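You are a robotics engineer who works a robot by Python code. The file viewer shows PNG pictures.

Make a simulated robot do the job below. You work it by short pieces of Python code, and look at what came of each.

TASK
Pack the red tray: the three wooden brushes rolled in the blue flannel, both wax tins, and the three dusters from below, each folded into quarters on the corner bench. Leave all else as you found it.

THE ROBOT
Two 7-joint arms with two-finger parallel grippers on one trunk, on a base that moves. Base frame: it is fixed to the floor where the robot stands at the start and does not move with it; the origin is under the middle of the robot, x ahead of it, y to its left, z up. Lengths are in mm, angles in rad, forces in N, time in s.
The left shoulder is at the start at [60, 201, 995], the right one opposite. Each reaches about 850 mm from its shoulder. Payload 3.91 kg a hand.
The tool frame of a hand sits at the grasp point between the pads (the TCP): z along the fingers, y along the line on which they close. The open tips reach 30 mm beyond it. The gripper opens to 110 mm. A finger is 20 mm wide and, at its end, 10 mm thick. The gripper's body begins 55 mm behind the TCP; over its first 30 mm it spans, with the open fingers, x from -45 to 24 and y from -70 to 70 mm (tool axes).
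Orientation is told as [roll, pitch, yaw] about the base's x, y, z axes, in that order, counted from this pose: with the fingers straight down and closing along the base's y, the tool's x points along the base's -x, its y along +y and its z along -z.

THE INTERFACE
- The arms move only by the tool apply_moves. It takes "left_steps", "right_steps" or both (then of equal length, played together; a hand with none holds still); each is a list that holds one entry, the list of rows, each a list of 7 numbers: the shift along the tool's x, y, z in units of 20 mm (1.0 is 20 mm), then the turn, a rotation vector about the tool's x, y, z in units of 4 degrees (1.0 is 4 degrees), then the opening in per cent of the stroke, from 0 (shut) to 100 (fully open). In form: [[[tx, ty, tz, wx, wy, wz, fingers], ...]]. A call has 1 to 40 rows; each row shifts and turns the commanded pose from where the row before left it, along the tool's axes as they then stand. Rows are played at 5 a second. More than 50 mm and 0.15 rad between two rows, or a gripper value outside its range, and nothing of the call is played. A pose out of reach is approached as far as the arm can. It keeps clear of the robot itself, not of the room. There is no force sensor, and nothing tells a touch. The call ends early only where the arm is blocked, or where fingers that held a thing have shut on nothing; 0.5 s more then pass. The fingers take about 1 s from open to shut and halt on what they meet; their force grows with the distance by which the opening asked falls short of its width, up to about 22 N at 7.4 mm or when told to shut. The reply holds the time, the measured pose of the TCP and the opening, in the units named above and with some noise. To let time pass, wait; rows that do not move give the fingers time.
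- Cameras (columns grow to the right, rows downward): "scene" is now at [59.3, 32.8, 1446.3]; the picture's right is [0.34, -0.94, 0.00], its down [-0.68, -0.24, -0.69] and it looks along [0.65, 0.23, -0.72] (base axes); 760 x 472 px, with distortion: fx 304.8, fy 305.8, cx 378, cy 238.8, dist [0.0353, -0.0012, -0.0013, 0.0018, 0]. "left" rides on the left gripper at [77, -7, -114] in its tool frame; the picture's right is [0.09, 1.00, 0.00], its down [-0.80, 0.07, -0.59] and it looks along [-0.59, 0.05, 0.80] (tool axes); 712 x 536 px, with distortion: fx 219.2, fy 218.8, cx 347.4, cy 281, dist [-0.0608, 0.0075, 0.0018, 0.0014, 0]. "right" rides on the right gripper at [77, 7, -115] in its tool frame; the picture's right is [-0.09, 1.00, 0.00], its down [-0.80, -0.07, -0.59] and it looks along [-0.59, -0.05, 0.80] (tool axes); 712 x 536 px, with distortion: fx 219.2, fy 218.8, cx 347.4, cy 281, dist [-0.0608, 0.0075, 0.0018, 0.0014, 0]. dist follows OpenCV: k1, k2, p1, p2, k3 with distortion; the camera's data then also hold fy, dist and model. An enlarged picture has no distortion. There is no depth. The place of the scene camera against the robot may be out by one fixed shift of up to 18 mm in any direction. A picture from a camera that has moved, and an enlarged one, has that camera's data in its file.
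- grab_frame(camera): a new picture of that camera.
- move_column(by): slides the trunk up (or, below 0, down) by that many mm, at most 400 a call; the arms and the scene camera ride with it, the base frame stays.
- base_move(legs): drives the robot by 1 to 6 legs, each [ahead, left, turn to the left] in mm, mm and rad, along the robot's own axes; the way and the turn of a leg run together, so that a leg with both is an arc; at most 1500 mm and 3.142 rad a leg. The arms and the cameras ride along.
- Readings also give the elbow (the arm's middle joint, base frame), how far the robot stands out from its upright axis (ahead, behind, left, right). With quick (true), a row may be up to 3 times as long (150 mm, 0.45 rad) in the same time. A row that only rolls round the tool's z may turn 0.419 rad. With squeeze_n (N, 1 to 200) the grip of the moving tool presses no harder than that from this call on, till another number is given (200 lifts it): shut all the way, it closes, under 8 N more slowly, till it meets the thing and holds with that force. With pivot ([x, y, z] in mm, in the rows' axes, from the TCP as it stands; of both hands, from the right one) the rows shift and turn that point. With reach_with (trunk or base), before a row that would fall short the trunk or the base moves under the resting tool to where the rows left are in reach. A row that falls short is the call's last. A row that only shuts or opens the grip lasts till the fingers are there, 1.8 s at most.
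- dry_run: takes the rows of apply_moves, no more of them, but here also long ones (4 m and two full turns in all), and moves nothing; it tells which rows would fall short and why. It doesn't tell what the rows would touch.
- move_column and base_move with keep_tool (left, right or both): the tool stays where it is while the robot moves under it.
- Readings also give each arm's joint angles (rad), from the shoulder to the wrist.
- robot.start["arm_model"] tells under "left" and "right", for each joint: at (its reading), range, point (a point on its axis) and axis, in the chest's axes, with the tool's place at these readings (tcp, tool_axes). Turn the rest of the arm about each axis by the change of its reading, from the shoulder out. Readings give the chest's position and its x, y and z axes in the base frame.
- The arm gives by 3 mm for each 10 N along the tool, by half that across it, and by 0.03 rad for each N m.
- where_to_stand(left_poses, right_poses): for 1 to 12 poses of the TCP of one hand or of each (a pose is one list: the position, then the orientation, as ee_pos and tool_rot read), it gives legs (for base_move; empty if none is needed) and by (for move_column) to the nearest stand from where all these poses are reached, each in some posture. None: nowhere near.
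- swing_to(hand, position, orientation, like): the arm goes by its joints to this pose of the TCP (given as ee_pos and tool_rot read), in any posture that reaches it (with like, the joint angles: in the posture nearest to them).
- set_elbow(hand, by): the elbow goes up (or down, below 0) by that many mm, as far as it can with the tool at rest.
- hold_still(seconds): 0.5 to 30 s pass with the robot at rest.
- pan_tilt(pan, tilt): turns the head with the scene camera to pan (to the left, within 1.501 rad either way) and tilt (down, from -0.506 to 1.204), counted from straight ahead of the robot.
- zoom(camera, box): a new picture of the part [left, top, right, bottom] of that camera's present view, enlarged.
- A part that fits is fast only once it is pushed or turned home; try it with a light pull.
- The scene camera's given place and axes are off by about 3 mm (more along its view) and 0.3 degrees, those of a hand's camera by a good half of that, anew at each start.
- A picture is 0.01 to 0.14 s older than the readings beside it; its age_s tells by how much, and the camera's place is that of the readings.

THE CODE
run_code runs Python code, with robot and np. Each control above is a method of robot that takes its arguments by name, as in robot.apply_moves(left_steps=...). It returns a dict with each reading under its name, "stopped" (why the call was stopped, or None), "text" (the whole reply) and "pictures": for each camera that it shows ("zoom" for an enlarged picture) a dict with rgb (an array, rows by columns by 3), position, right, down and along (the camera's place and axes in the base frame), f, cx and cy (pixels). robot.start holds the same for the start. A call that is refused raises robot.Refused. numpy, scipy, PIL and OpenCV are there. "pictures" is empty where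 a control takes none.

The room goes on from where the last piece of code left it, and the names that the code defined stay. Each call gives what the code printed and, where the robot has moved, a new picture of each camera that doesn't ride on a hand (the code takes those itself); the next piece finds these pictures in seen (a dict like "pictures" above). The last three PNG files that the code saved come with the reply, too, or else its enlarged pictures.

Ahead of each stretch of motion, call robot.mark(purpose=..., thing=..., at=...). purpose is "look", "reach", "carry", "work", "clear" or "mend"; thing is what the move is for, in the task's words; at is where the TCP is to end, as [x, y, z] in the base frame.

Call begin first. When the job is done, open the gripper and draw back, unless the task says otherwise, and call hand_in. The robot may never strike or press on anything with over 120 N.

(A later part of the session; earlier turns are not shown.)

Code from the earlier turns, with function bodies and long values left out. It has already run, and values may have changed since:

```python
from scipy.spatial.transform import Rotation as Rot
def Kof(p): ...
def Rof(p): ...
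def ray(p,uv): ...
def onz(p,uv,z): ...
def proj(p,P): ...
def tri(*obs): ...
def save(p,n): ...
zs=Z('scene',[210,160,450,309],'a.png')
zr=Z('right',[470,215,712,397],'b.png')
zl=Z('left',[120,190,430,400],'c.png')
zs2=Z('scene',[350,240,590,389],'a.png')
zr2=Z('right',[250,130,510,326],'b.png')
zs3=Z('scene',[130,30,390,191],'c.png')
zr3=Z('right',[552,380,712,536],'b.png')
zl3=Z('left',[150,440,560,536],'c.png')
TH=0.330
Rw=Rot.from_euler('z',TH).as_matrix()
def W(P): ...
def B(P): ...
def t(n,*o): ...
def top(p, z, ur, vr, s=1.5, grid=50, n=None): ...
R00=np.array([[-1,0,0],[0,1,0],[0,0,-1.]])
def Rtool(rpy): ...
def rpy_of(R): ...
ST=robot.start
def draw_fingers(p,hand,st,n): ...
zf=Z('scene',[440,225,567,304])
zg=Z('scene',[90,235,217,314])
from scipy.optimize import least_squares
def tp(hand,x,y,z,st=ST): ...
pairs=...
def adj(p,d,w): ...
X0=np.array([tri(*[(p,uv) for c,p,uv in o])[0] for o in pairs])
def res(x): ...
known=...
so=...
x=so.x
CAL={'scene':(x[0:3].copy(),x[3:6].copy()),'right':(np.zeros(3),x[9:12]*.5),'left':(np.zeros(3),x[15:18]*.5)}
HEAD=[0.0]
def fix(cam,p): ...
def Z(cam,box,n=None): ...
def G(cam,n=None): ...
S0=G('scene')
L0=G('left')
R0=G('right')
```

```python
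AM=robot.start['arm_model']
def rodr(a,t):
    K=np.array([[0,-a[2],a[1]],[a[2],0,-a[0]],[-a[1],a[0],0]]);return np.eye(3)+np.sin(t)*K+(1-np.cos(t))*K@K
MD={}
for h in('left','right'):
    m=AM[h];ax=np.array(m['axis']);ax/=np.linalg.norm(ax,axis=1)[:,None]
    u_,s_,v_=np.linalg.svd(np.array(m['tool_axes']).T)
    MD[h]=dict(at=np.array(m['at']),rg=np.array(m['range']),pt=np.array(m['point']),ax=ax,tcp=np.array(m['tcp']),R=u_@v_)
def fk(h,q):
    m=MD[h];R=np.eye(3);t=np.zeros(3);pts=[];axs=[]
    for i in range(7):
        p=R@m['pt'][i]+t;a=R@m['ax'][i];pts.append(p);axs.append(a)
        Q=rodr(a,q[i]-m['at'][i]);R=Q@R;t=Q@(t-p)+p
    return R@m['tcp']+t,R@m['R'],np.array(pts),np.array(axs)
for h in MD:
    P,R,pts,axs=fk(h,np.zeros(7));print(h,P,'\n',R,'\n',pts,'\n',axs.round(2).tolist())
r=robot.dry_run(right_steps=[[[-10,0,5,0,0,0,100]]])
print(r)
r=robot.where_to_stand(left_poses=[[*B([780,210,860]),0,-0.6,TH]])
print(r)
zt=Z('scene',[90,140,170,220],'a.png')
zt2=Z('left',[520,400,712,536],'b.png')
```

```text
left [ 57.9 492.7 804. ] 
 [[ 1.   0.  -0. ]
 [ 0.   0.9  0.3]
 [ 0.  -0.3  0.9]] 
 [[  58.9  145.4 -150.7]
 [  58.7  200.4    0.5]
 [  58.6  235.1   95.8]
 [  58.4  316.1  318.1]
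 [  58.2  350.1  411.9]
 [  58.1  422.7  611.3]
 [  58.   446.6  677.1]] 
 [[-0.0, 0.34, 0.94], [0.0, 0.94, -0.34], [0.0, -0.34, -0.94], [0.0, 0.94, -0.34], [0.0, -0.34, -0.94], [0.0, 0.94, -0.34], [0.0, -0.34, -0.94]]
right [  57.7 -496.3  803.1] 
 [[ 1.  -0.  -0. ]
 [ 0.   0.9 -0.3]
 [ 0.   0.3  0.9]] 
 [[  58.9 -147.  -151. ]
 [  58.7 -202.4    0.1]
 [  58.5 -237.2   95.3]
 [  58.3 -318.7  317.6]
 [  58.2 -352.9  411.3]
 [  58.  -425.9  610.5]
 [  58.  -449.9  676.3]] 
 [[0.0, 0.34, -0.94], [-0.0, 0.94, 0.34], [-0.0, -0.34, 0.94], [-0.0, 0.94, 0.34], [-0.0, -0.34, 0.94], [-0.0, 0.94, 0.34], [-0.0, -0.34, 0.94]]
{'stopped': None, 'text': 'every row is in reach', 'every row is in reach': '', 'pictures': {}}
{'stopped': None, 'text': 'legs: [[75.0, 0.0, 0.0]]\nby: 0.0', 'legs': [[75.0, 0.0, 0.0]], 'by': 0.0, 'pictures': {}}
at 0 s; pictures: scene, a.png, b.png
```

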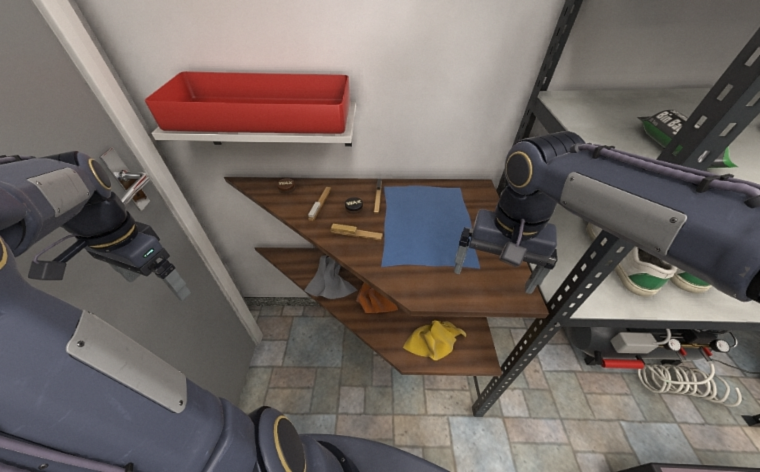

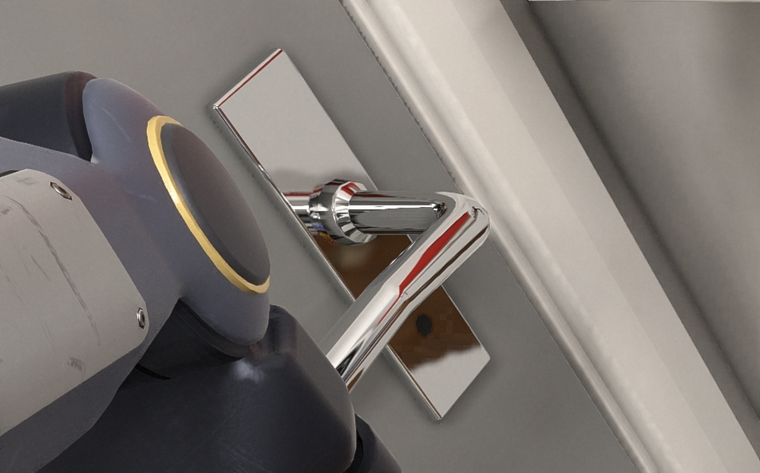

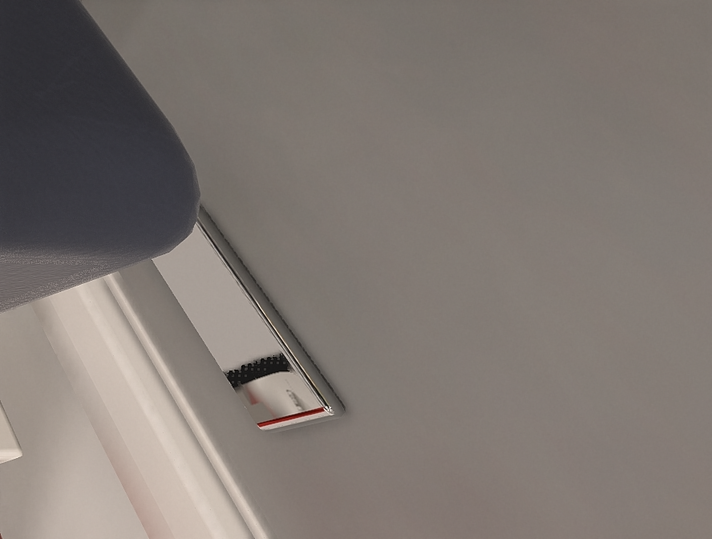

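```python
t('plate top near',(zt,(215,105)),(zt2,(329,409)))
t('plate top far',(zt,(279,49)),(zt2,(259,427)))
zs3c=fix('scene',zs3)
def onu(p,uv,u):
    o,v=ray(p,uv);o=W(o);v=W(v);return o+v*(u-o[0])/v[0]
def onv(p,uv,vv):
    o,v=ray(p,uv);o=W(o);v=W(v);return o+v*(vv-o[1])/v[1]
def oz(p,uv,z): return W(onz(p,uv,z))
print('handle',onv(zt,(480,210),555),onv(zt,(340,212),605),onv(zt,(345,385),555))
print('tray bottom front',oz(zs3c,(90,294),1079),oz(zs3c,(622,297),1079))
for u in (755,760,765): print('rim front',onu(zs3c,(47,209),u),onu(zs3c,(618,214),u))
for z in (1150,1155,1160,1165): print('rim',z,oz(zs3c,(47,209),z),oz(zs3c,(618,214),z),oz(zs3c,(150,125),z),oz(zs3c,(635,129),z))
print('inner floor back',oz(zs3c,(184,199),1083))
za=Z('scene',[270,168,397,247],'a.png')
zb_=Z('right',[490,250,650,370],'b.png')
im=top(za,817.5,(620,980),(-20,400),2.5,n='c.png')
```

```text
plate top near [ 645.2  614.5 1077.8] [0.4 0.4]
plate top far [ 682.5  613.3 1078.4] [0.7 0.7]
handle [ 659.2  555.  1024.2] [ 653.6  605.  1026.3] [ 563.   555.  1017.2]
tray bottom front [ 766.1  550.9 1079. ] [ 772.4  115.7 1079. ]
rim front [ 755.   540.9 1152.4] [ 755.   111.2 1153.7]
rim front [ 760.   544.7 1150.3] [ 760.   111.8 1151.6]
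rim front [ 765.   548.5 1148.2] [ 765.   112.5 1149.5]
rim 1150 [ 760.8  545.3 1150. ] [ 763.8  112.3 1150. ] [ 942.5  550.4 1150. ] [ 945.5  115.3 1150. ]
rim 1155 [ 748.8  536.1 1155. ] [ 751.8  110.7 1155. ] [ 927.3  541.2 1155. ] [ 930.4  113.6 1155. ]
rim 1160 [ 736.9  527.  1160. ] [ 739.8  109.1 1160. ] [ 912.2  531.9 1160. ] [ 915.2  112.  1160. ]
rim 1165 [ 724.9  517.8 1165. ] [ 727.8  107.5 1165. ] [ 897.1  522.7 1165. ] [ 900.   110.3 1165. ]
inner floor back [ 947.2  550.5 1083. ]
at 0 s; pictures: a.png, b.png, c.png
```

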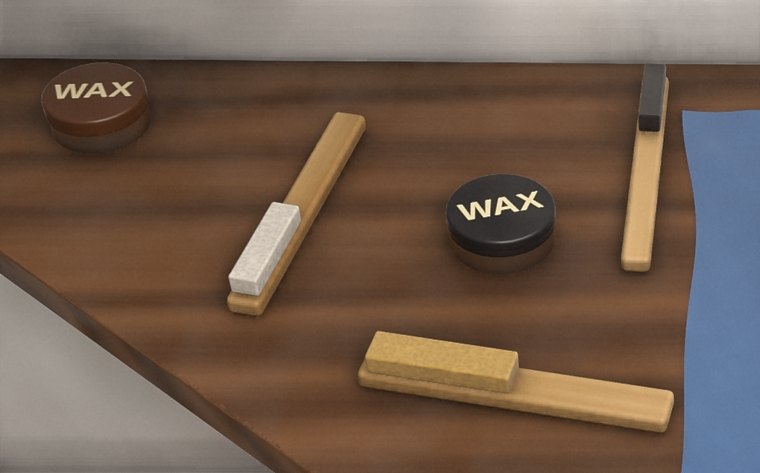

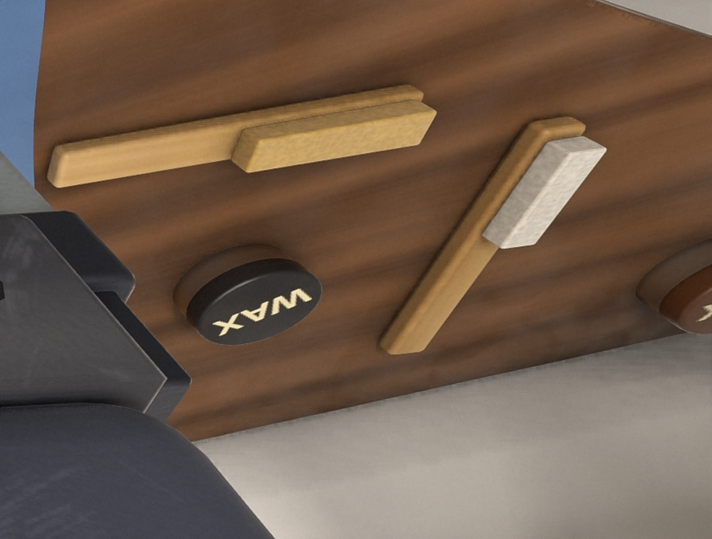

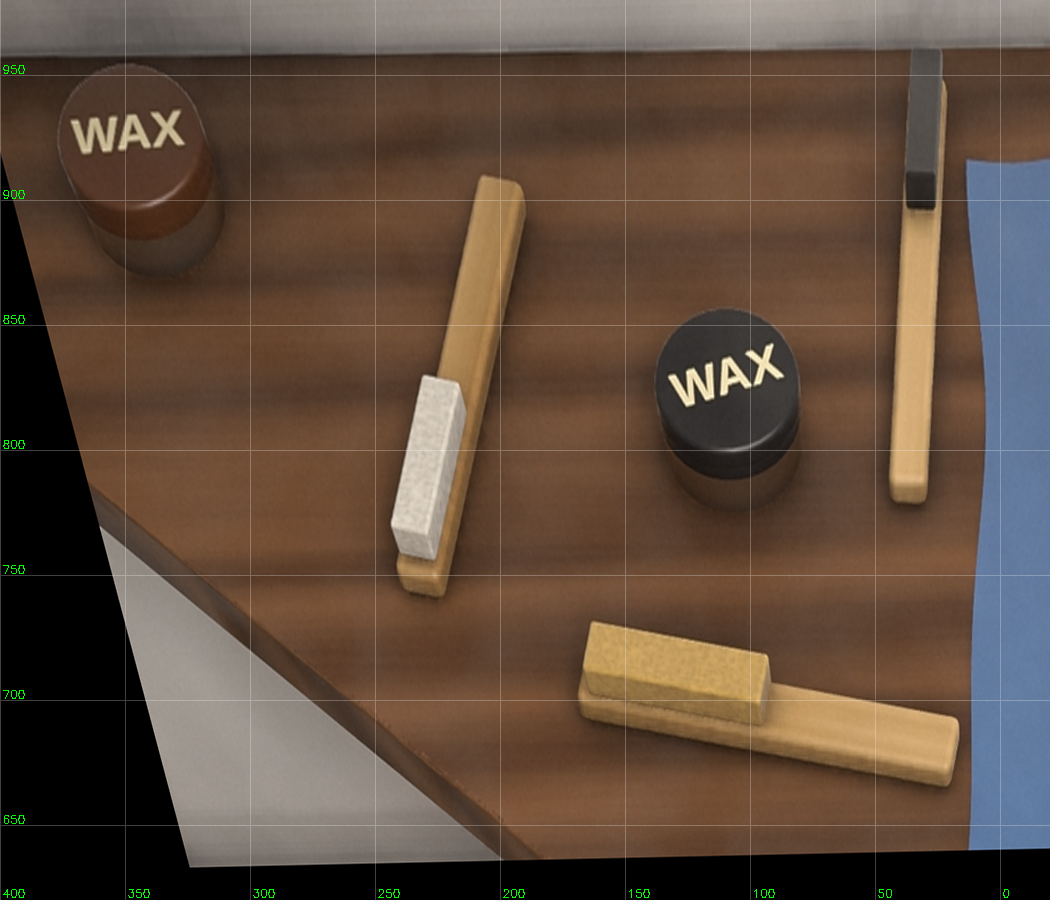

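```python
t('Y bristle top far-left',(za,(377,332)),(zb_,(436,112)))
t('Y bristle top far-right',(za,(518,351)),(zb_,(246,172)))
t('Y bristle top near-right',(za,(512,378)),(zb_,(256,143)))
t('Y handle top far-right',(za,(673,392)),(zb_,(56,187)))
t('W bristle top near-left',(za,(229,277)),(zb_,(606,149)))
t('W bristle top far-right',(za,(300,206)),(zb_,(500,248)))
t('W bristle top far-left',(za,(272,202)),(zb_,(534,245)))
t('W handle top far-left',(za,(336,113)),(zb_,(422,351)))
t('black wax',(za,(500,205)),(zb_,(262,310)))
for n,uv,z in [('Y h near-left bot',(360,386),817.5),('Y h near-right bot',(665,432),817.5),('Y far right top',(673,392),826),
 ('W near-left bot',(228,311),817.5),('W near-right bot',(261,317),817.5),('W far-left top',(336,113),826),('W far-right top',(365,117),826),
 ('K near-left bot',(621,269),817.5),('K near-right bot',(649,271),817.5),('K near top',(635,261),825),('K br far top',(655,65),839),('K br near top',(650,116),839),('K br near bot',(649,131),825),
 ('black tin',(501,207),841),('black L',(446,210),841),('black R',(556,208),841),('brown',(95,93),841)]:
    print(n,oz(za,uv,z))
ZB=817.5;ZL=455.3
```

```text
Y bristle top far-left [689.4 155.5 848.4] [5.7 5.7]
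Y bristle top far-right [695.6  89.9 839.4] [0.1 0.1]
Y bristle top near-right [677.3  91.4 840.1] [0.3 0.3]
Y handle top far-right [682.   16.5 827.9] [0.3 0.3]
W bristle top near-left [745.3 235.1 839.5] [0.4 0.4]
W bristle top far-right [799.  208.3 840.2] [0. 0.]
W bristle top far-left [803.4 223.3 839.6] [0.5 0.5]
W handle top far-left [894.9 204.1 828.5] [0.7 0.7]
black wax [800.  106.1 841.8] [0.2 0.2]
Y h near-left bot [692.5 166.5 817.5]
Y h near-right bot [665.3  20.  817.5]
Y far right top [683.4  16.6 826. ]
W near-left bot [743.9 239.  817.5]
W near-right bot [739.9 221.9 817.5]
W far-left top [897.1 204.9 826. ]
W far-right top [893.8 188.4 826. ]
K near-left bot [780.   43.9 817.5]
K near-right bot [778.8  29.5 817.5]
K near top [777.8  36.6 825. ]
K br far top [928.2  28.9 839. ]
K br near top [881.   30.8 839. ]
K br near bot [886.2  31.4 825. ]
black tin [799.6 105.5 841. ]
black L [796.6 133.3 841. ]
black R [799.5  77.4 841. ]
brown [891.8 334.4 841. ]
at 0 s; pictures: none, as the robot has not moved
```

```python
lib=r'''
from scipy.spatial.transform import Slerp
from scipy.interpolate import PchipInterpolator, CubicSpline
D=np.pi/180
def Rz(a): return Rot.from_euler('z',a).as_matrix()
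def ori(yaw=0,lean=0,roll=0,spin=0):
    # bench frame, degrees. lean>0: fingers point along the yaw direction; spin about the tool axis
    return Rot.from_euler('xyz',[roll*D,-lean*D,yaw*D]).as_matrix()@R00@Rz(-spin*D)
def tip(p,R,d=30): return np.array(p,float)-R[:,2]*d     # TCP for finger tips at p
def rv(R): return Rot.from_matrix(R).as_rotvec()
class St: pass
S=St()
def upd(r):
    if 'left_ee_pos' not in r: return r
    S.r=r
    S.P={h:W(r[h+'_ee_pos']) for h in('left','right')}
    S.R={h:Rw.T@Rtool(r[h+'_tool_rot']) for h in('left','right')}
    S.q={h:np.array(r[h+'_joint angles']) for h in('left','right')}
    S.g={h:r[h+'_finger_gap'] for h in('left','right')}
    S.c=W(r['chest position']);A=np.array(r['chest axes']).T;u_,s_,v_=np.linalg.svd(A);S.C=Rw.T@u_@v_
    HEAD[0]=r['robot x, y, heading'][2]
    return r
def chest(u,v,hd,z=995): return np.array([u,v,z],float),Rz(hd*D)
def fkw(h,q,ch=None):
    c,C=ch if ch is not None else (S.c,S.C)
    P,R,pts,ax=fk(h,q);return C@P+c,C@R,pts@C.T+c,ax@C.T
def ik(h,P,R,q0,ch=None,k3=0.0,q3=0.0,it=40):
    q=q0.copy();rg=MD[h]['rg'];left=k3
    for i in range(it):
        p,Rr,pts,ax=fkw(h,q,ch);e=np.r_[(P-p)/300,rv(R@Rr.T)]
        J=np.vstack([np.cross(ax,p-pts).T/300,ax.T])
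        Ji=J.T@np.linalg.inv(J@J.T+1e-4*np.eye(6));dq=Ji@e
        if k3 and i<it//3:
            n=np.linalg.svd(J)[2][-1];dq=dq+n*np.clip(k3*n[2]*(q3-q[2])/(n[2]**2+.05),-.1,.1)
        elif np.linalg.norm(e)<1e-4: break
        m=np.abs(dq).max()
        if m>.3:dq*=.3/m
        q=np.clip(q+dq,rg[:,0]+.02,rg[:,1]-.02)
    p,Rr,pts,ax=fkw(h,q,ch)
    return q,np.linalg.norm(P-p)+300*np.linalg.norm(rv(R@Rr.T))
def sbox(X,lo,hi):
    d=np.maximum(np.array(lo)-X,X-np.array(hi));return np.linalg.norm(np.maximum(d,0),axis=1)+np.minimum(d.max(1),0)
CN=np.array([-617,511.])/np.hypot(617,511)
def sbench(X,z0,z1):
    ch=(X[:,:2]-[444,-52])@CN
    a=np.maximum(np.maximum(444-X[:,0],ch),-359-X[:,1]);b=np.maximum(z0-X[:,2],X[:,2]-z1)
    return np.hypot(np.maximum(a,0),np.maximum(b,0))+np.minimum(np.maximum(a,b),0)
ENV={'wall':lambda X:955-X[:,0],'bench':lambda X:sbench(X,795,ZB),'low':lambda X:sbench(X,433,ZL),
 'shelf':lambda X:sbox(X,[753,96,1055],[960,568,1083]),
 'trayF':lambda X:sbox(X,[760,111,1079],[768,550,1151]),'trayB':lambda X:sbox(X,[941,111,1079],[947,550,1151]),
 'trayR':lambda X:sbox(X,[760,111,1079],[947,118,1151]),'trayL':lambda X:sbox(X,[760,545,1079],[947,552,1151]),
 'door':lambda X:np.minimum(612-X[:,1],sbox(X,[715,595,0],[800,620,2200])),'handle':lambda X:sbox(X,[520,542,1005],[672,615,1040]),
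 'rack':lambda X:sbox(X,[443,-1500,0],[960,-377,2000])}
def body(h,q,g,ch=None):
    P,R,pts,ax=fkw(h,q,ch);o={}
    o['upper']=(np.linspace(pts[1],pts[3],8),60);o['fore']=(np.linspace(pts[3],pts[5],10),54)
    o['wrist']=(P+np.array([[0,0,z] for z in(-205,-180,-155,-130,-110)])@R.T,50)
    o['body']=(P+np.array([[x,y,z] for x in(-41,20) for y in np.linspace(-66,66,7) for z in(-59,-80,-105)])@R.T,4)
    o['cam']=(P+np.array([[80,0,-117],[60,0,-135]])@R.T,27)
    o['fing']=(P+np.array([[x,s*(g/2+y),z] for x in(-10,10) for s in(-1,1) for y,z in((0,30),(10,30),(0,10),(14,5),(0,-15),(16,-20),(0,-50),(18,-50))])@R.T,0)
    return o
def clear(h,q,g,ch=None,skip=()):
    out={}
    for n,(X,r) in body(h,q,g,ch).items():
        for e,f in ENV.items():
            if (n,e) in skip: continue
            out[(n,e)]=f(X).min()-r
    return out
def check(h,path,ch=None,q0=None,k3=0.0,show=45,pr=True):
    q=S.q[h].copy() if q0 is None else q0.copy();worst={};qs=[];em=0
    for i,(P,R,g) in enumerate(path):
        q,e=ik(h,P,R,q,ch,k3);qs.append(q);em=max(em,e)
        for k,d in clear(h,q,g,ch).items():
            if k not in worst or d<worst[k][0]:worst[k]=(d,i)
    qs=np.array(qs);rg=MD[h]['rg'];mg=np.minimum(qs-rg[:,0],rg[:,1]-qs).min(0)
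    if pr: print(h,'n',len(path),'err %.0f'%em,'q',qs[-1].round(2).tolist(),'margin',mg.round(2).tolist(),'elbow',fkw(h,q,ch)[2][3],'\n   ',[(k[0]+'/'+k[1],round(d),i) for k,(d,i) in sorted(worst.items(),key=lambda a:a[1][0]) if d<show])
    return qs
def pairgap(ql,qr,gl=30,gr=30,ch=None):
    a=body('left',ql,gl,ch);b=body('right',qr,gr,ch);best=(1e9,)
    for n,(X,r) in a.items():
        for m,(Y,s) in b.items():
            d=np.linalg.norm(X[:,None]-Y[None],axis=2).min()-r-s
            if d<best[0]:best=(round(d),n,m)
    return best
def dense(wps,rnd=40):
    # waypoints (P,R,g) -> dense path with rounded corners
    Ps=np.array([w[0] for w in wps],float);Rs=Rot.from_matrix(np.array([w[1] for w in wps]));gs=np.array([w[2] for w in wps],float)
    L=[max(np.linalg.norm(Ps[i+1]-Ps[i]),(Rs[i].inv()*Rs[i+1]).magnitude()*320,1e-3) for i in range(len(wps)-1)]
    s=np.r_[0,np.cumsum(L)];sl=Slerp(s,Rs)
    def lin(x): return np.array([np.interp(x,s,Ps[:,k]) for k in range(3)]),sl(x),np.interp(x,s,gs)
    rr=[0]+[min(rnd,L[i-1]/2,L[i]/2) for i in range(1,len(L))]+[0]
    def f(x):
        x=min(max(x,0),s[-1])
        for i in range(1,len(L)):
            if abs(x-s[i])<rr[i]:
                tt=(x-s[i]+rr[i])/(2*rr[i]);a=lin(s[i]-rr[i]);b=lin(s[i]);c=lin(s[i]+rr[i])
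                P=(1-tt)**2*a[0]+2*tt*(1-tt)*b[0]+tt*tt*c[0]
                R=b[1]*Rot.from_rotvec((1-tt)**2*(b[1].inv()*a[1]).as_rotvec()+tt*tt*(b[1].inv()*c[1]).as_rotvec())
                return P,R.as_matrix(),np.interp(x,s,gs)
        a=lin(x);return a[0],a[1].as_matrix(),a[2]
    return f,s[-1]
def prof(L,v,a0=18,a1=12,n=None):
    if n is None:
        n=1
        while sum(min(v,a0*(i+1),a1*(n-i)) for i in range(n))<L:n+=1
    st=np.array([min(v,a0*(i+1),a1*(n-i)) for i in range(n)],float)
    return np.cumsum(st)/st.sum()
def path(wps,v=44,rnd=40,a0=18,a1=12,n=None):
    f,L=dense(wps,rnd);return [f(x*L) for x in prof(L,v,a0,a1,n)]
def path2(wl,wr,v=44,rnd=40,a0=18,a1=12):
    f,L=dense(wl,rnd);g,M=dense(wr,rnd);xs=prof(max(L,M),v,a0,a1)
    return [f(x*L) for x in xs],[g(x*M) for x in xs]
def cur(h): return (S.cP[h].copy(),S.cR[h].copy(),S.cg[h])
def sync(hs=('left','right')):
    for h in hs: S.cP[h]=S.P[h].copy();S.cR[h]=S.R[h].copy()
def rows(h,pth,start=None):
    P,R,_=cur(h) if start is None else start;out=[]
    for p,r,g in pth:
        out.append([*map(float,R.T@(p-P)/20),*map(float,rv(R.T@r)/(4*D)),float(np.clip(g/1.1,0,100))]);P,R=p,r
    return out
def rep(hs=('left','right')):
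    for h in hs:
        print(' ',h,'at',S.P[h],'off',S.P[h]-S.cP[h],'rot off',rv(S.R[h]@S.cR[h].T)/D,'gap',S.g[h],'q',S.q[h].round(2).tolist(),'elbow',W(S.r[h+'_elbow']))
    print('  t',S.r['clock'],'chest',S.c,'hd %.1f'%(np.arctan2(S.C[1,0],S.C[0,0])/D),'stopped',S.r['stopped'])
def dry(left=None,right=None):
    kw={h+'_steps':[rows(h,p)[:40]] for h,p in(('left',left),('right',right)) if p}
    print('dry:',robot.dry_run(**kw)['text'])
def play(left=None,right=None,quiet=False,**kw):
    ps={h:list(p) for h,p in(('left',left),('right',right)) if p};n=max(len(p) for p in ps.values())
    for p in ps.values(): p+=[p[-1]]*(n-len(p))
    for i in range(0,n,40):
        r=upd(robot.apply_moves(**{h+'_steps':[rows(h,p[i:i+40])] for h,p in ps.items()},**kw))
        for h,p in ps.items(): S.cP[h],S.cR[h],S.cg[h]=p[min(i+39,n-1)]
        if r['stopped'] or 'short' in r['text']:
            print(r['text']);rep(ps);sync(ps);raise RuntimeError('stopped')
    if not quiet: rep(ps)
    return r
def grip(h,g): P,R,_=cur(h);return [(P,R,g)]
def mark(purpose,thing,at): robot.mark(purpose=purpose,thing=thing,at=[float(a) for a in B(at)])
'''
open('lib.py','w').write(lib);exec(lib)
upd(robot.start);S.cP={};S.cR={};S.cg={'left':110,'right':110};sync();rep()
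for h in S.q: print(fkw(h,S.q[h])[0],[(k,round(d)) for k,d in clear(h,S.q[h],110).items() if d<120])
```

```text
left at [404.9 434.  985.2] off [0. 0. 0.] rot off [0. 0. 0.] gap 109.8 q [0.79, 0.0, -0.16, 1.69, -0.22, 1.17, -0.89] elbow [ 159.8  281.4 1313. ]
  right at [ 407.9 -179.1 1023.1] off [0. 0. 0.] rot off [0. 0. 0.] gap 109.8 q [-0.49, 0.51, 0.09, 1.5, -0.34, 1.34, 0.68] elbow [ 120.4 -284.3 1299. ]
  t 0.0 chest [  1.6   0.5 995.2] hd -18.9 stopped None
[403.8 433.4 985.8] [(('wrist', 'handle'), 119), (('body', 'door'), 106), (('body', 'handle'), 78), (('fing', 'door'), 106), (('fing', 'handle'), 93)]
[ 406.2 -179.  1024.1] [(('body', 'rack'), 120)]
at 0 s; pictures: none, as the robot has not moved
```

```python
def solve(h,P,R,ch,q3=0.,q0=None):
    q=(np.array([0.2,.6,0,1.4,0,1.2,0]) if q0 is None else q0).copy()
    for k in range(3): q,e=ik(h,P,R,q,ch,1.0,q3,it=60)
    return q,e
def test(h,name,p,R,g,ch,q3=0.,show=60,q0=None):
    q,e=solve(h,tip(p,R),R,ch,q3,q0);c=clear(h,q,g,ch)
    print('%-12s'%name,'e%.0f'%e,q.round(2).tolist(),fkw(h,q,ch)[2][3],[(k[0]+'/'+k[1],round(d)) for k,d in sorted(c.items(),key=lambda a:a[1]) if d<show and k[0]!='fing'])
    return q
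for st in [(220,0,-5,995),(220,0,-5,1070),(240,40,-10,1040)]:
    ch=chest(*st);print(st)
    test('left','black',[815,35,ZB+7],ori(-3,30),40,ch)
    test('left','white',[790,220,ZB+16],ori(-12,30),40,ch)
    test('left','yellow',[692,105,ZB+13],ori(-100,0,0),40,ch)
    test('left','place',[700,-70,ZB+16],ori(-90,30),40,ch)
    test('left','brown',[898,334,ZB+9],ori(10,45),80,ch)
    test('left','roll tray',[890,410,1095],ori(-90,0,-30),80,ch)
    test('left','roll tray2',[890,410,1095],ori(-90,0,30),80,ch)
    test('left','tin tray',[820,450,1092],ori(0,20),80,ch)
    a=test('left','near',[585,-10,ZB],ori(-90,0),30,ch);b=test('right','near',[585,-210,ZB],ori(90,0),30,ch);print(pairgap(a,b,ch=ch))
    a=test('left','pull',[455,-10,ZB+30],ori(-90,0),30,ch);b=test('right','pull',[455,-210,ZB+30],ori(90,0),30,ch);print(pairgap(a,b,ch=ch))
    a=test('left','far',[770,-10,ZB],ori(-90,0),30,ch);b=test('right','far',[770,-210,ZB],ori(90,0),30,ch);print(pairgap(a,b,ch=ch))
```

```text
(220, 0, -5, 995)
black        e0 [-0.29, 0.79, 0.0, 1.69, -1.18, 0.5, 1.25] [ 527.4  191.6 1241.8] [('fore/shelf', 28), ('wrist/shelf', 32), ('fore/trayF', 47), ('fore/trayR', 47), ('wrist/trayF', 57), ('wrist/trayR', 57)]
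white        e0 [0.17, 0.51, -0.0, 1.88, -0.69, 0.24, 0.25] [ 469.3  306.9 1263. ] [('fore/shelf', 26), ('wrist/shelf', 27), ('fore/trayF', 41), ('wrist/trayF', 45)]
yellow       e0 [-0.18, 0.62, -0.0, 1.77, -0.45, 0.87, -1.16] [ 493.5  237.6 1266.3] [('fore/shelf', 7), ('wrist/shelf', 11), ('fore/trayF', 16), ('fore/trayR', 16), ('wrist/trayF', 20), ('wrist/trayR', 20), ('cam/shelf', 51)]
place        e0 [-0.28, 0.77, -0.0, 1.69, 0.27, 0.61, -1.43] [ 523.   197.1 1245.9] [('fore/shelf', 20), ('wrist/shelf', 24), ('fore/trayF', 40), ('fore/trayR', 40), ('wrist/trayF', 47), ('wrist/trayR', 47)]
brown        e0 [0.32, 0.7, 0.0, 1.6, 1.17, -0.2, -1.45] [ 516.   328.4 1214.3] [('fore/shelf', 3), ('wrist/shelf', 15), ('fore/trayF', 25), ('cam/bench', 29), ('wrist/trayF', 40), ('body/bench', 54), ('wrist/bench', 58)]
roll tray    e670 [0.29, 1.6, -0.08, 0.05, -0.68, 1.99, -2.72] [626.1 252.8 952.3] [('wrist/bench', -43), ('cam/bench', -37), ('fore/wall', -28), ('wrist/wall', -24), ('body/bench', -15), ('cam/wall', -4), ('fore/bench', 25), ('body/wall', 42)]
roll tray2   e0 [0.29, 0.55, 0.0, 0.75, -0.19, 1.22, -1.86] [ 476.1  325.7 1249.6] [('body/trayF', 8), ('wrist/trayF', 33), ('body/wall', 48), ('body/shelf', 52), ('cam/trayF', 59)]
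tin tray     e0 [0.38, 0.48, 0.0, 0.77, -0.2, 1.42, -0.37] [ 453.7  338.1 1257.6] [('body/trayF', 14), ('wrist/trayF', 23), ('body/trayL', 30), ('cam/trayF', 56)]
near         e0 [-0.55, 0.67, 0.0, 1.97, -0.45, 0.74, -0.57] [ 472.   167.6 1282.7] []
near         e0 [-0.13, 0.46, -0.0, 2.08, -0.54, 0.72, -1.09] [ 401.6 -304.9 1286.4] [('upper/rack', 23), ('fore/rack', 29), ('cam/rack', 60)]
(92, 'fore', 'fore')
pull         e0 [-0.87, 0.46, -0.0, 2.28, -0.35, 0.71, -0.32] [ 391.6  182.7 1319.5] []
pull         e0 [-0.22, 0.08, 0.0, 2.48, -0.52, 0.74, -1.02] [ 276.  -319.2 1313.6] [('cam/rack', 60)]
(92, 'fore', 'fore')
far          e0 [-0.34, 0.96, 0.0, 1.29, -0.38, 1.04, -0.93] [ 554.3  152.  1209.2] [('fore/shelf', 23), ('fore/trayF', 37), ('fore/trayR', 37), ('wrist/shelf', 56), ('cam/shelf', 59)]
far          e0 [-0.11, 0.86, -0.0, 1.33, -0.41, 1.03, -1.32] [ 510.4 -277.1 1212.1] [('upper/rack', 40), ('fore/rack', 46), ('cam/rack', 60)]
(92, 'fore', 'fore')
(220, 0, -5, 1070)
black        e0 [-0.23, 0.96, -0.0, 1.69, -1.53, 0.43, 1.59] [ 564.9  178.7 1274.6] [('fore/shelf', 26), ('wrist/shelf', 32), ('fore/trayF', 43), ('fore/trayR', 43), ('wrist/trayF', 57), ('wrist/trayR', 57)]
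white        e0 [0.07, 0.71, -0.22, 1.88, -0.36, -0.0, -0.05] [ 522.6  276.9 1307.3] [('fore/shelf', 26), ('wrist/shelf', 27), ('fore/trayF', 41), ('wrist/trayF', 45)]
yellow       e0 [-0.12, 0.78, -0.0, 1.79, -0.56, 0.69, -1.08] [ 536.1  228.4 1305.9] [('fore/shelf', 7), ('wrist/shelf', 11), ('fore/trayF', 16), ('fore/trayR', 16), ('wrist/trayF', 20), ('wrist/trayR', 20), ('cam/shelf', 51)]
place        e0 [-0.22, 0.93, 0.0, 1.69, 0.36, 0.46, -1.59] [ 560.8  184.6 1280.2] [('fore/shelf', 20), ('wrist/shelf', 24), ('fore/trayF', 37), ('fore/trayR', 37), ('wrist/trayF', 47), ('wrist/trayR', 47)]
brown        e0 [0.37, 0.87, 0.0, 1.58, 0.56, -0.26, -0.87] [ 550.2  335.6 1242.7] [('fore/shelf', -2), ('wrist/shelf', 15), ('fore/trayF', 19), ('cam/bench', 29), ('wrist/trayF', 40), ('body/bench', 54), ('wrist/bench', 58)]
roll tray    e679 [0.31, 1.75, -0.08, 0.05, -0.63, 1.99, -2.59] [617.7 241.4 978.2] [('wrist/bench', -55), ('cam/bench', -38), ('body/bench', -14), ('fore/wall', -10), ('wrist/wall', -6), ('fore/bench', 6), ('cam/wall', 30)]
roll tray2   e0 [0.34, 0.54, -0.0, 1.0, -0.18, 0.98, -1.87] [ 471.   333.8 1323.9] [('body/trayF', 8), ('wrist/trayF', 33), ('body/wall', 48), ('body/shelf', 52), ('cam/trayF', 59)]
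tin tray     e0 [0.43, 0.46, -0.0, 1.03, -0.19, 1.18, -0.37] [ 446.7  344.7 1333.1] [('body/trayF', 14), ('wrist/trayF', 23), ('body/trayL', 30), ('cam/trayF', 56)]
near         e0 [-0.49, 0.86, -0.0, 1.99, -0.62, 0.55, -0.43] [ 518.1  137.9 1318.9] []
near         e0 [-0.05, 0.67, -0.0, 2.1, -0.76, 0.52, -0.91] [ 462.3 -305.3 1323.1] [('upper/rack', 12), ('fore/rack', 18)]
(92, 'fore', 'fore')
pull         e0 [-0.8, 0.71, -0.0, 2.32, -0.6, 0.43, -0.09] [ 442.8  120.2 1365.7] []
pull         e0 [-0.09, 0.4, 0.0, 2.54, -0.99, 0.42, -0.62] [ 381.2 -314.3 1367.2] [('upper/rack', 28), ('fore/rack', 34)]
(92, 'fore', 'fore')
far          e0 [-0.29, 1.09, -0.0, 1.31, -0.43, 0.9, -0.9] [ 579.5  142.5 1246.9] [('fore/shelf', 24), ('fore/trayF', 34), ('fore/trayR', 34), ('wrist/shelf', 56), ('cam/shelf', 59)]
far          e0 [-0.06, 0.99, -0.0, 1.34, -0.46, 0.89, -1.29] [ 538.1 -277.8 1250. ] [('upper/rack', 39), ('fore/rack', 45)]
(92, 'fore', 'fore')
(240, 40, -10, 1040)
black        e0 [-0.27, 0.86, -0.0, 1.78, -1.47, 0.49, 1.64] [ 577.6  195.5 1271.2] [('fore/shelf', 24), ('wrist/shelf', 32), ('fore/trayF', 41), ('fore/trayR', 41), ('wrist/trayF', 57), ('wrist/trayR', 57)]
white        e0 [0.22, 0.55, -0.0, 2.03, 1.38, -0.17, -1.77] [ 526.4  329.2 1297.9] [('fore/shelf', 26), ('wrist/shelf', 27), ('fore/trayF', 41), ('wrist/trayF', 45)]
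yellow       e0 [-0.17, 0.67, 0.0, 1.89, -0.54, 0.71, -0.97] [ 546.5  248.3 1301.3] [('fore/shelf', 7), ('wrist/shelf', 11), ('fore/trayF', 16), ('fore/trayR', 16), ('wrist/trayF', 20), ('wrist/trayR', 20), ('cam/shelf', 51)]
place        e0 [-0.26, 0.83, -0.0, 1.78, 0.35, 0.42, -1.46] [ 573.3  202.2 1276.5] [('fore/shelf', 20), ('wrist/shelf', 24), ('fore/trayF', 35), ('fore/trayR', 35), ('wrist/trayF', 47), ('wrist/trayR', 47)]
brown        e0 [0.38, 0.72, 0.0, 1.77, 0.59, -0.34, -0.83] [ 565.2  354.1 1250.3] [('fore/shelf', -4), ('wrist/shelf', 15), ('fore/trayF', 16), ('cam/bench', 29), ('wrist/trayF', 40), ('body/bench', 54), ('wrist/bench', 58)]
roll tray    e396 [0.32, 1.4, -0.05, 0.05, -0.58, 1.99, -2.31] [ 664.5  288.3 1058.2] [('fore/wall', -71), ('wrist/wall', -67), ('fore/shelf', -57), ('cam/wall', -44), ('wrist/shelf', -38), ('body/wall', -36), ('fore/trayF', -33), ('fore/trayB', -33), ('wrist/trayB', -17), ('upper/shelf', 28), ('cam/shelf', 35), ('upper/trayF', 38), ('body/shelf', 47)]
roll tray2   e0 [0.36, 0.36, -0.0, 1.17, -0.22, 0.98, -1.79] [ 466.7  353.7 1323.8] [('body/trayF', 8), ('wrist/trayF', 33), ('body/wall', 48), ('body/shelf', 52), ('cam/trayF', 59)]
tin tray     e0 [0.46, 0.28, -0.0, 1.19, -0.21, 1.18, -0.32] [ 441.3  360.7 1331.3] [('body/trayF', 14), ('wrist/trayF', 23), ('body/trayL', 30), ('cam/trayF', 56)]
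near         e0 [-0.56, 0.78, 0.0, 2.02, -0.53, 0.6, -0.35] [ 524.2  155.9 1309.6] []
near         e0 [-0.06, 0.57, -0.0, 2.1, -0.66, 0.6, -1.11] [ 427.7 -287.4 1310.6] [('upper/rack', 31), ('fore/rack', 37)]
(92, 'fore', 'fore')
pull         e0 [-0.92, 0.64, -0.0, 2.29, -0.41, 0.54, -0.08] [ 441.9  148.9 1350.6] []
pull         e0 [-0.04, 0.23, -0.0, 2.52, -0.74, 0.54, -1.04] [ 317.7 -291.2 1350.7] [('cam/rack', 60)]
(92, 'fore', 'fore')
far          e0 [-0.31, 0.99, -0.0, 1.4, -0.42, 0.91, -0.79] [ 594.4  162.5 1244.2] [('fore/shelf', 18), ('fore/trayF', 26), ('fore/trayR', 26), ('wrist/shelf', 56), ('cam/shelf', 59)]
far          e0 [-0.1, 0.94, 0.0, 1.34, -0.44, 0.94, -1.37] [ 522.8 -259.6 1236.3] [('upper/rack', 57), ('cam/rack', 60)]
(92, 'fore', 'fore')
at 0 s; pictures: none, as the robot has not moved
```

```python
def leg_to(u,v,hd):
    x,y,h=S.r['robot x, y, heading'];T=B([u,v,0]);th=TH+hd*D-h
    d=Rz(-h)@np.array([T[0]-x,T[1]-y,0])
    if abs(th)>1e-3:
        V=np.array([[np.sin(th),-(1-np.cos(th))],[1-np.cos(th),np.sin(th)]])/th;d=np.linalg.solve(V,d[:2])
    return [float(d[0]),float(d[1]),float(th)]
ch=chest(195,40,0)
test('left','keep',S.P['left']-[0,0,30],S.R['left'],110,ch)
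test('right','keep',S.P['right']-[0,0,30],S.R['right'],110,ch)
test('left','white',[790,220,ZB+16],ori(-12,30),40,ch)
test('right','near',[585,-210,ZB],ori(90,0),30,ch)
lg=leg_to(195,40,0);print(lg)
mark('reach','wooden brushes',S.P['left'])
r=upd(robot.base_move(legs=[lg],keep_tool='both'));print(r['text']);rep();sync()
r=upd(robot.pan_tilt(pan=0.0,tilt=0.92));print(r['head pan, tilt'])
```

```text
keep         e0 [0.65, -0.34, 0.0, 2.14, -0.31, 1.15, -0.88] [ 162.9  284.9 1318. ] []
keep         e0 [-0.4, -0.4, 0.0, 2.25, -0.33, 1.44, 0.79] [ 131.6 -317.3 1269.7] []
white        e0 [-0.02, 0.66, -0.0, 1.72, -0.74, 0.32, 0.38] [ 460.8  327.  1248.2] [('fore/shelf', 26), ('wrist/shelf', 27), ('fore/trayF', 41), ('wrist/trayF', 45)]
near         e0 [0.08, 0.41, 0.0, 2.04, -0.53, 0.74, -1.24] [ 386.6 -278.7 1283.4] [('upper/rack', 53), ('fore/rack', 57), ('cam/rack', 60)]
[184.38362878397407, 71.45928252504191, 0.331]
clock: 4.7
left_ee_pos: [242.5, 540.7, 985.6]
left_tool_rot: [0.002, 0.002, 0.004]
left_finger_gap: 109.8
left_joint angles: [0.639, -0.349, 0.002, 2.142, -0.309, 1.154, -0.869]
left_elbow: [60.0, 322.0, 1317.0]
right_ee_pos: [444.6, -37.8, 1023.3]
right_tool_rot: [0.002, -0.002, 0.005]
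right_finger_gap: 109.8
right_joint angles: [-0.375, -0.412, 0.007, 2.257, -0.323, 1.436, 0.775]
right_elbow: [225.0, -256.0, 1269.0]
trunk travel left (down, up): [-439.0, 151.0]
robot x, y, heading: [173.0, 100.2, 0.332]
stands out: [290.0, 290.0, 460.0, 430.0]
chest position: [171.1, 100.4, 995.2]
chest axes: [[0.9452, 0.3265, 0.0], [-0.3265, 0.9452, 0.0], [0.0, 0.0, 1.0]]
head pan, tilt: [0.344, 0.803]
  left at [404.6 432.9 985.6] off [-0.3 -1.1  0.4] rot off [ 0.1 -0.   0.2] gap 109.8 q [0.64, -0.35, 0.0, 2.14, -0.31, 1.15, -0.87] elbow [ 161.1  285.2 1317. ]
  right at [ 408.4 -179.8 1023.3] off [ 0.5 -0.7  0.2] rot off [ 0.2 -0.2  0.3] gap 109.8 q [-0.38, -0.41, 0.01, 2.26, -0.32, 1.44, 0.78] elbow [ 129.9 -315.1 1269. ]
  t 4.7 chest [194.4  39.5 995.2] hd 0.1 stopped None
[0.0, 0.92]
at 6 s; pictures: scene
```

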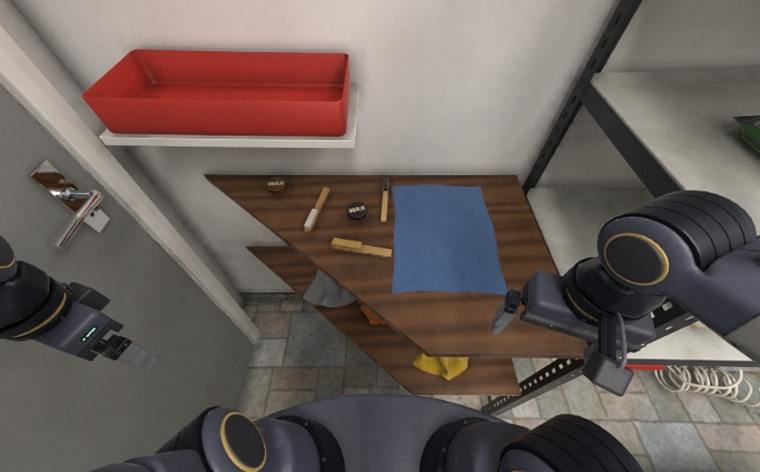

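```python
st=S.r
zf2=Z('scene',[470,270,597,349]);draw_fingers(zf2,'right',st,'a.png')
zg2=Z('scene',[60,305,187,384]);draw_fingers(zg2,'left',st,'b.png')
zs6=Z('scene',[195,160,595,408])
im=top(zs6,ZB,(400,980),(-400,580),1.2,n='c.png')
```

```text
[[672.9 449.4]
 [677.4 532.4]
 [724.6 547.3]
 [718.8 463.5]]
[[195.  302.5]
 [186.9 377.7]
 [144.6 364.4]
 [153.7 289.9]]
[[573.5 291.5]
 [513.1 370.3]
 [546.  384.4]
 [605.8 304.9]]
[[235.9 151. ]
 [170.  222.8]
 [140.3 210.1]
 [206.6 138.8]]
at 6 s; pictures: a.png, b.png, c.png
```

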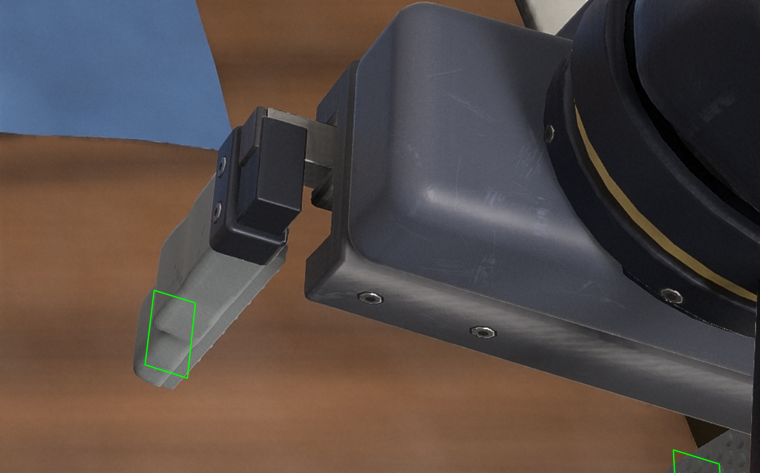

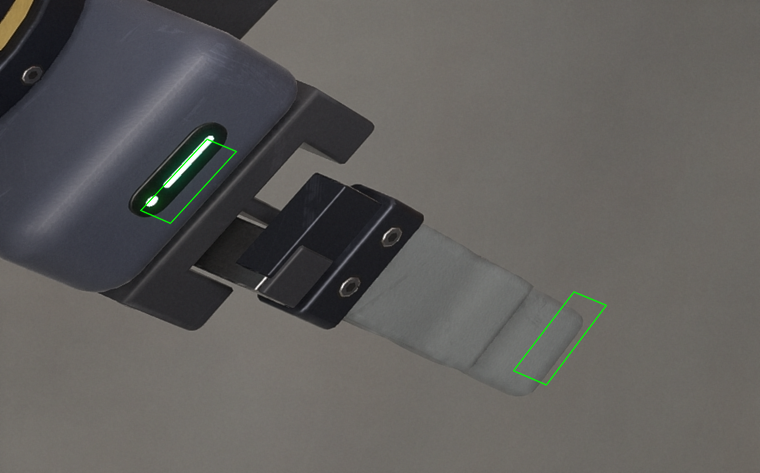

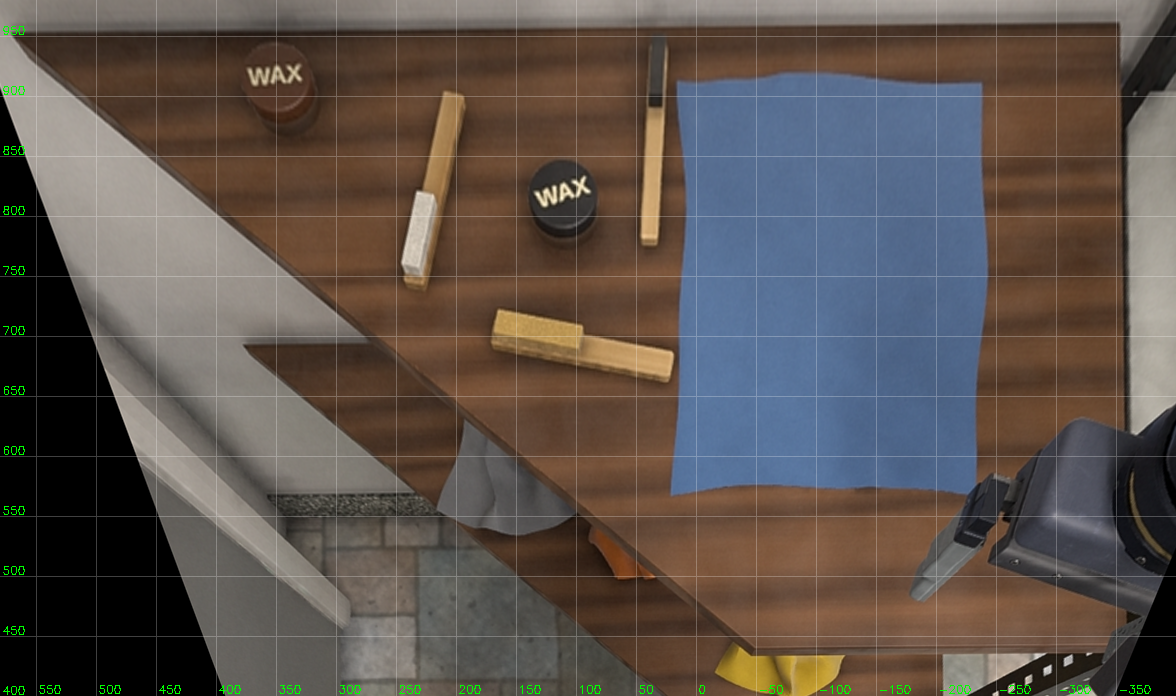

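```python
def raw(cam,box): return robot.zoom(camera=cam,box=box)['pictures']['zoom']
rf=raw('scene',[470,270,597,349]);rg_=raw('scene',[60,305,187,384])
ra=raw('scene',[290,170,417,249]);ra=raw('scene',[280,175,430,268]);save(ra,'a.png')
rb=raw('scene',[370,270,570,394]);save(rb,'b.png')
rc=raw('scene',[80,40,380,226]);save(rc,'c.png')
```

```text
at 6 s; pictures: a.png, b.png, c.png
```

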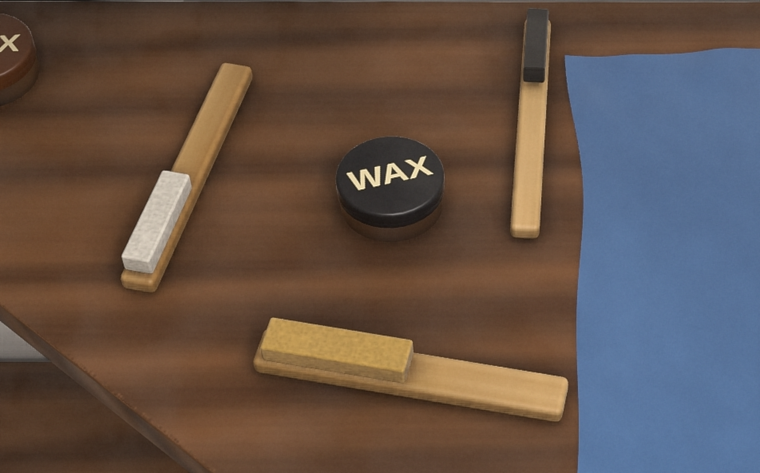

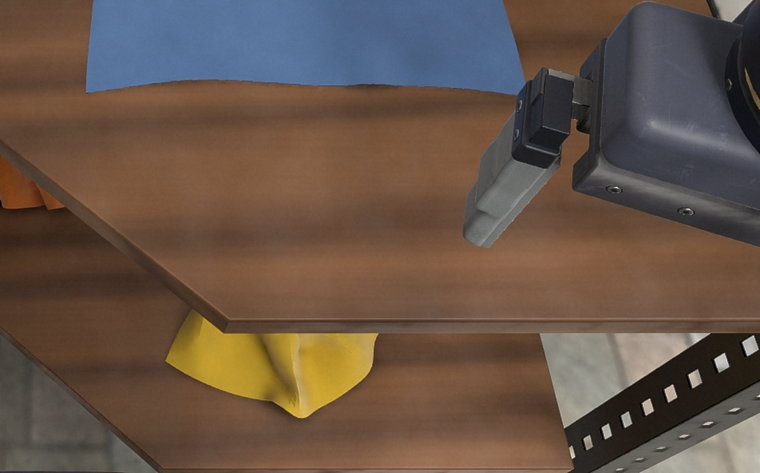

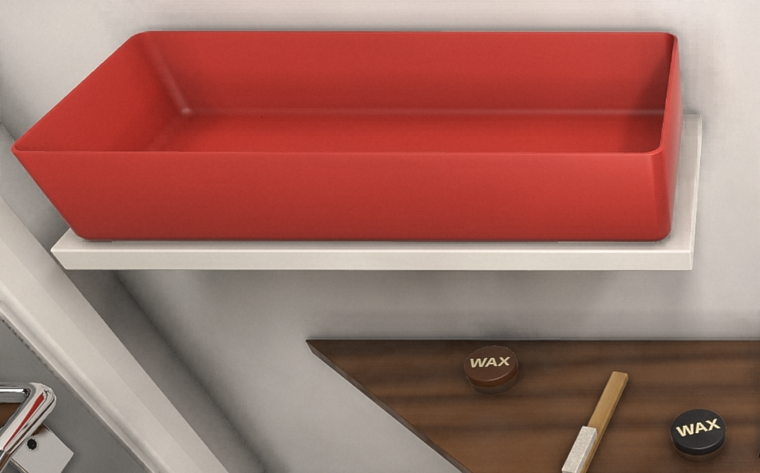

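```python
pairs2=[list(o) for o in pairs]
pairs2[1].append(('t',ra,(122,256)));pairs2[2].append(('t',ra,(390,173)));pairs2[3].append(('t',rc,(490,362)))
pairs2[8].append(('t',rb,(86,93)));pairs2[9].append(('t',rb,(229,320)));pairs2[10].append(('t',rb,(162,469)));pairs2[12].append(('t',rb,(165,361)))
pairs2[14].append(('t',rc,(694,251)));pairs2[15].append(('t',rc,(692,268)));pairs2[16].append(('t',rc,(51,250)));pairs2[17].append(('t',rc,(66,268)));pairs2[18].append(('t',rc,(703,114)))
known2=[(rf,(175,389),tp('right',10,55,30,st)),(rg_,(524,399),tp('left',10,-65,30,st)),(rg_,(587,317),tp('left',-10,-65,30,st))]
def res2(x,mode):
    cam={'s':(x[0:3],x[3:6]),'r':(x[6:9],x[9:12]),'l':(x[12:15],x[15:18]),'t':(x[18:21],x[3:6])};X=x[21:].reshape(-1,3);r=[]
    for p,uv,P in known: r+=list((proj(adj(p,*cam['s']),P)[0]-uv)/3)
    for p,uv,P in known2: r+=list((proj(adj(p,*cam['t']),P)[0]-uv)/4)
    for o,P in zip(pairs2,X):
        for c,p,uv in o: r+=list((proj(adj(p,*cam[c]),P)[0]-uv)/1.5)
    r+=list(x[0:3]/12)+list(x[3:6]/.005)+list(x[6:9]/1.3)+list(x[9:12]/.003)+list(x[12:15]/1.3)+list(x[15:18]/.003)
    r+=[(X[7,2]-X[8,2])/1,(X[9,2]-X[8,2]+1)/2,(X[10,2]-X[11,2])/1,(X[4,2]-X[10,2])/1.5]
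    d1=x[0:3];d2=x[18:21]
    if mode=='world': r+=list((d1-d2)/.5)
    elif mode=='cam': r+=list((d1@Rof(zs)-d2@Rof(ra))/.5)
    elif mode=='base': r+=list((Rz(.332)@d1-d2)/.5)
    else: r+=list((d1-d2)/20)
    return np.array(r)
x0=np.r_[x[:18],x[:3],x[18:]]
for mode in('free','world','cam','base'):
    so=least_squares(res2,x0,args=(mode,),loss='soft_l1',x_scale=np.r_[np.tile([1,1,1,.001,.001,.001],3),np.ones(X0.size+3)]);y=so.x
    print(mode,round(so.cost,1),y[0:3],y[18:21],y[3:6]*1000,y[6:9],y[9:12]*1000,y[12:15],y[15:18]*1000)
    if mode=='cam': print(W(y[21:].reshape(-1,3)));ycam=y
```

```text
free 19.5 [  5.   10.4 -10.2] [  5.2  10.3 -10.6] [ 1.8 -1.  -6.1] [ 0.4 -0.2  0.2] [ 2.  -0.5  1.7] [-0.5 -0.2  0.4] [-0.8  0.2 -0. ]
world 19.6 [  5.   10.1 -10.5] [  5.   10.1 -10.6] [ 2.4 -1.3 -6.1] [ 0.5 -0.2  0.1] [ 1.8 -0.4  1.9] [-0.5 -0.2  0.5] [-1.   0.4 -0. ]
cam 20.9 [ 6.2 10.4 -9.9] [  5.8  10.1 -10.6] [ 0.2 -1.6 -5.8] [ 0.3 -0.1  0.3] [ 3.3 -0.3  1.6] [-0.6 -0.4  0.5] [-0.3 -0.4  0.2]
[[ 569.8   17.8  819.8]
 [ 743.6  234.1  840.2]
 [ 797.6  104.9  843.4]
 [ 892.5  334.1  842.3]
 [ 951.5  564.7  459.4]
 [ 740.5  108.4  463.2]
 [ 732.2  308.5  463.5]
 [ 569.  -234.3  821. ]
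 [ 567.9   18.   821.1]
 [ 442.4  -52.2  819.2]
 [ 441.6  -50.8  459.3]
 [ 444.6 -356.9  459.6]
 [ 519.4  -57.7  459.9]
 [ 548.4 -263.6  489.7]
 [ 753.9   95.7 1078.9]
 [ 754.8   95.7 1062.3]
 [ 750.6  564.2 1078.7]
 [ 750.8  563.8 1062.5]
 [ 953.5   96.9 1079.8]]
base 25.8 [  5.2   7.6 -11.6] [  4.8   8.2 -11.5] [ 4.5 -4.3 -5.7] [ 0.5 -0.   0.1] [1.3 1.  2.5] [-0.7 -0.1  1. ] [-2.2  1.5  0.3]
at 6 s; pictures: none, as the robot has not moved
```

```python
so=least_squares(res2,x0,args=('world',),loss='soft_l1',x_scale=np.r_[np.tile([1,1,1,.001,.001,.001],3),np.ones(X0.size+3)]);y=so.x
print(W(y[21:].reshape(-1,3))[[0,4,7,8,9,10,11,14,16]])
CAL={'scene':(y[0:3].copy(),y[3:6].copy()),'right':(np.zeros(3),y[9:12]*.6),'left':(np.zeros(3),y[15:18]*.6)}
def fix(cam,p): return adj(p,*CAL[cam])
ZB=818.5;ZL=458
ra_=fix('scene',ra)
for n,uv,z in [('K near top',(525,227),ZB+10),('K br far',(537,9),ZB+22),('K br near',(535,68),ZB+22),('W br near',(137,258),ZB+22),('W br far',(176,173),ZB+22),('W far',(237,65),ZB+10),
  ('Y br left',(267,333),ZB+22),('Y br right',(410,356),ZB+22),('Y right',(565,394),ZB+10)]: print(n,oz(ra_,uv,z))
RK=ori(-3,30)
gK=np.array([830,34,ZB+6.5])
pre=tip(gK,RK)+[-30,0,60]
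pa=path([cur('left'),(np.array([640,150,945.]),ori(-8,22),50),(pre,RK,36)],rnd=120)
qs=check('left',pa,k3=1);dry(left=pa)
```

```text
[[ 570.8   17.8  819.2]
 [ 954.1  565.7  458.2]
 [ 570.2 -234.9  820.4]
 [ 569.    18.   820.4]
 [ 443.2  -52.3  818.5]
 [ 443.   -51.1  458.2]
 [ 446.  -357.7  458.4]
 [ 754.9   95.9 1079.1]
 [ 751.   564.8 1079. ]]
K near top [776.2  36.  828.5]
K br far [928.2  29.  840.5]
K br near [880.3  30.4 840.5]
W br near [743.5 226.9 840.5]
W br far [800.5 215.4 840.5]
W far [893.6 195.9 828.5]
Y br left [698.1 158.5 840.5]
Y br right [685.3  90.3 840.5]
Y right [672.7  17.5 828.5]
left n 15 err 0 q [-0.47, 0.84, -0.0, 1.47, -0.86, 0.66, 0.98] margin [1.68, 1.13, 2.57, 0.44, 2.0, 0.87, 2.02] elbow [ 475.6  210.6 1247.9] 
    [('wrist/shelf', 21, 13), ('body/shelf', 22, 12), ('fore/shelf', 36, 14), ('wrist/trayF', 44, 13), ('wrist/trayR', 44, 13)]
dry: every row is in reach
at 6 s; pictures: scene
```

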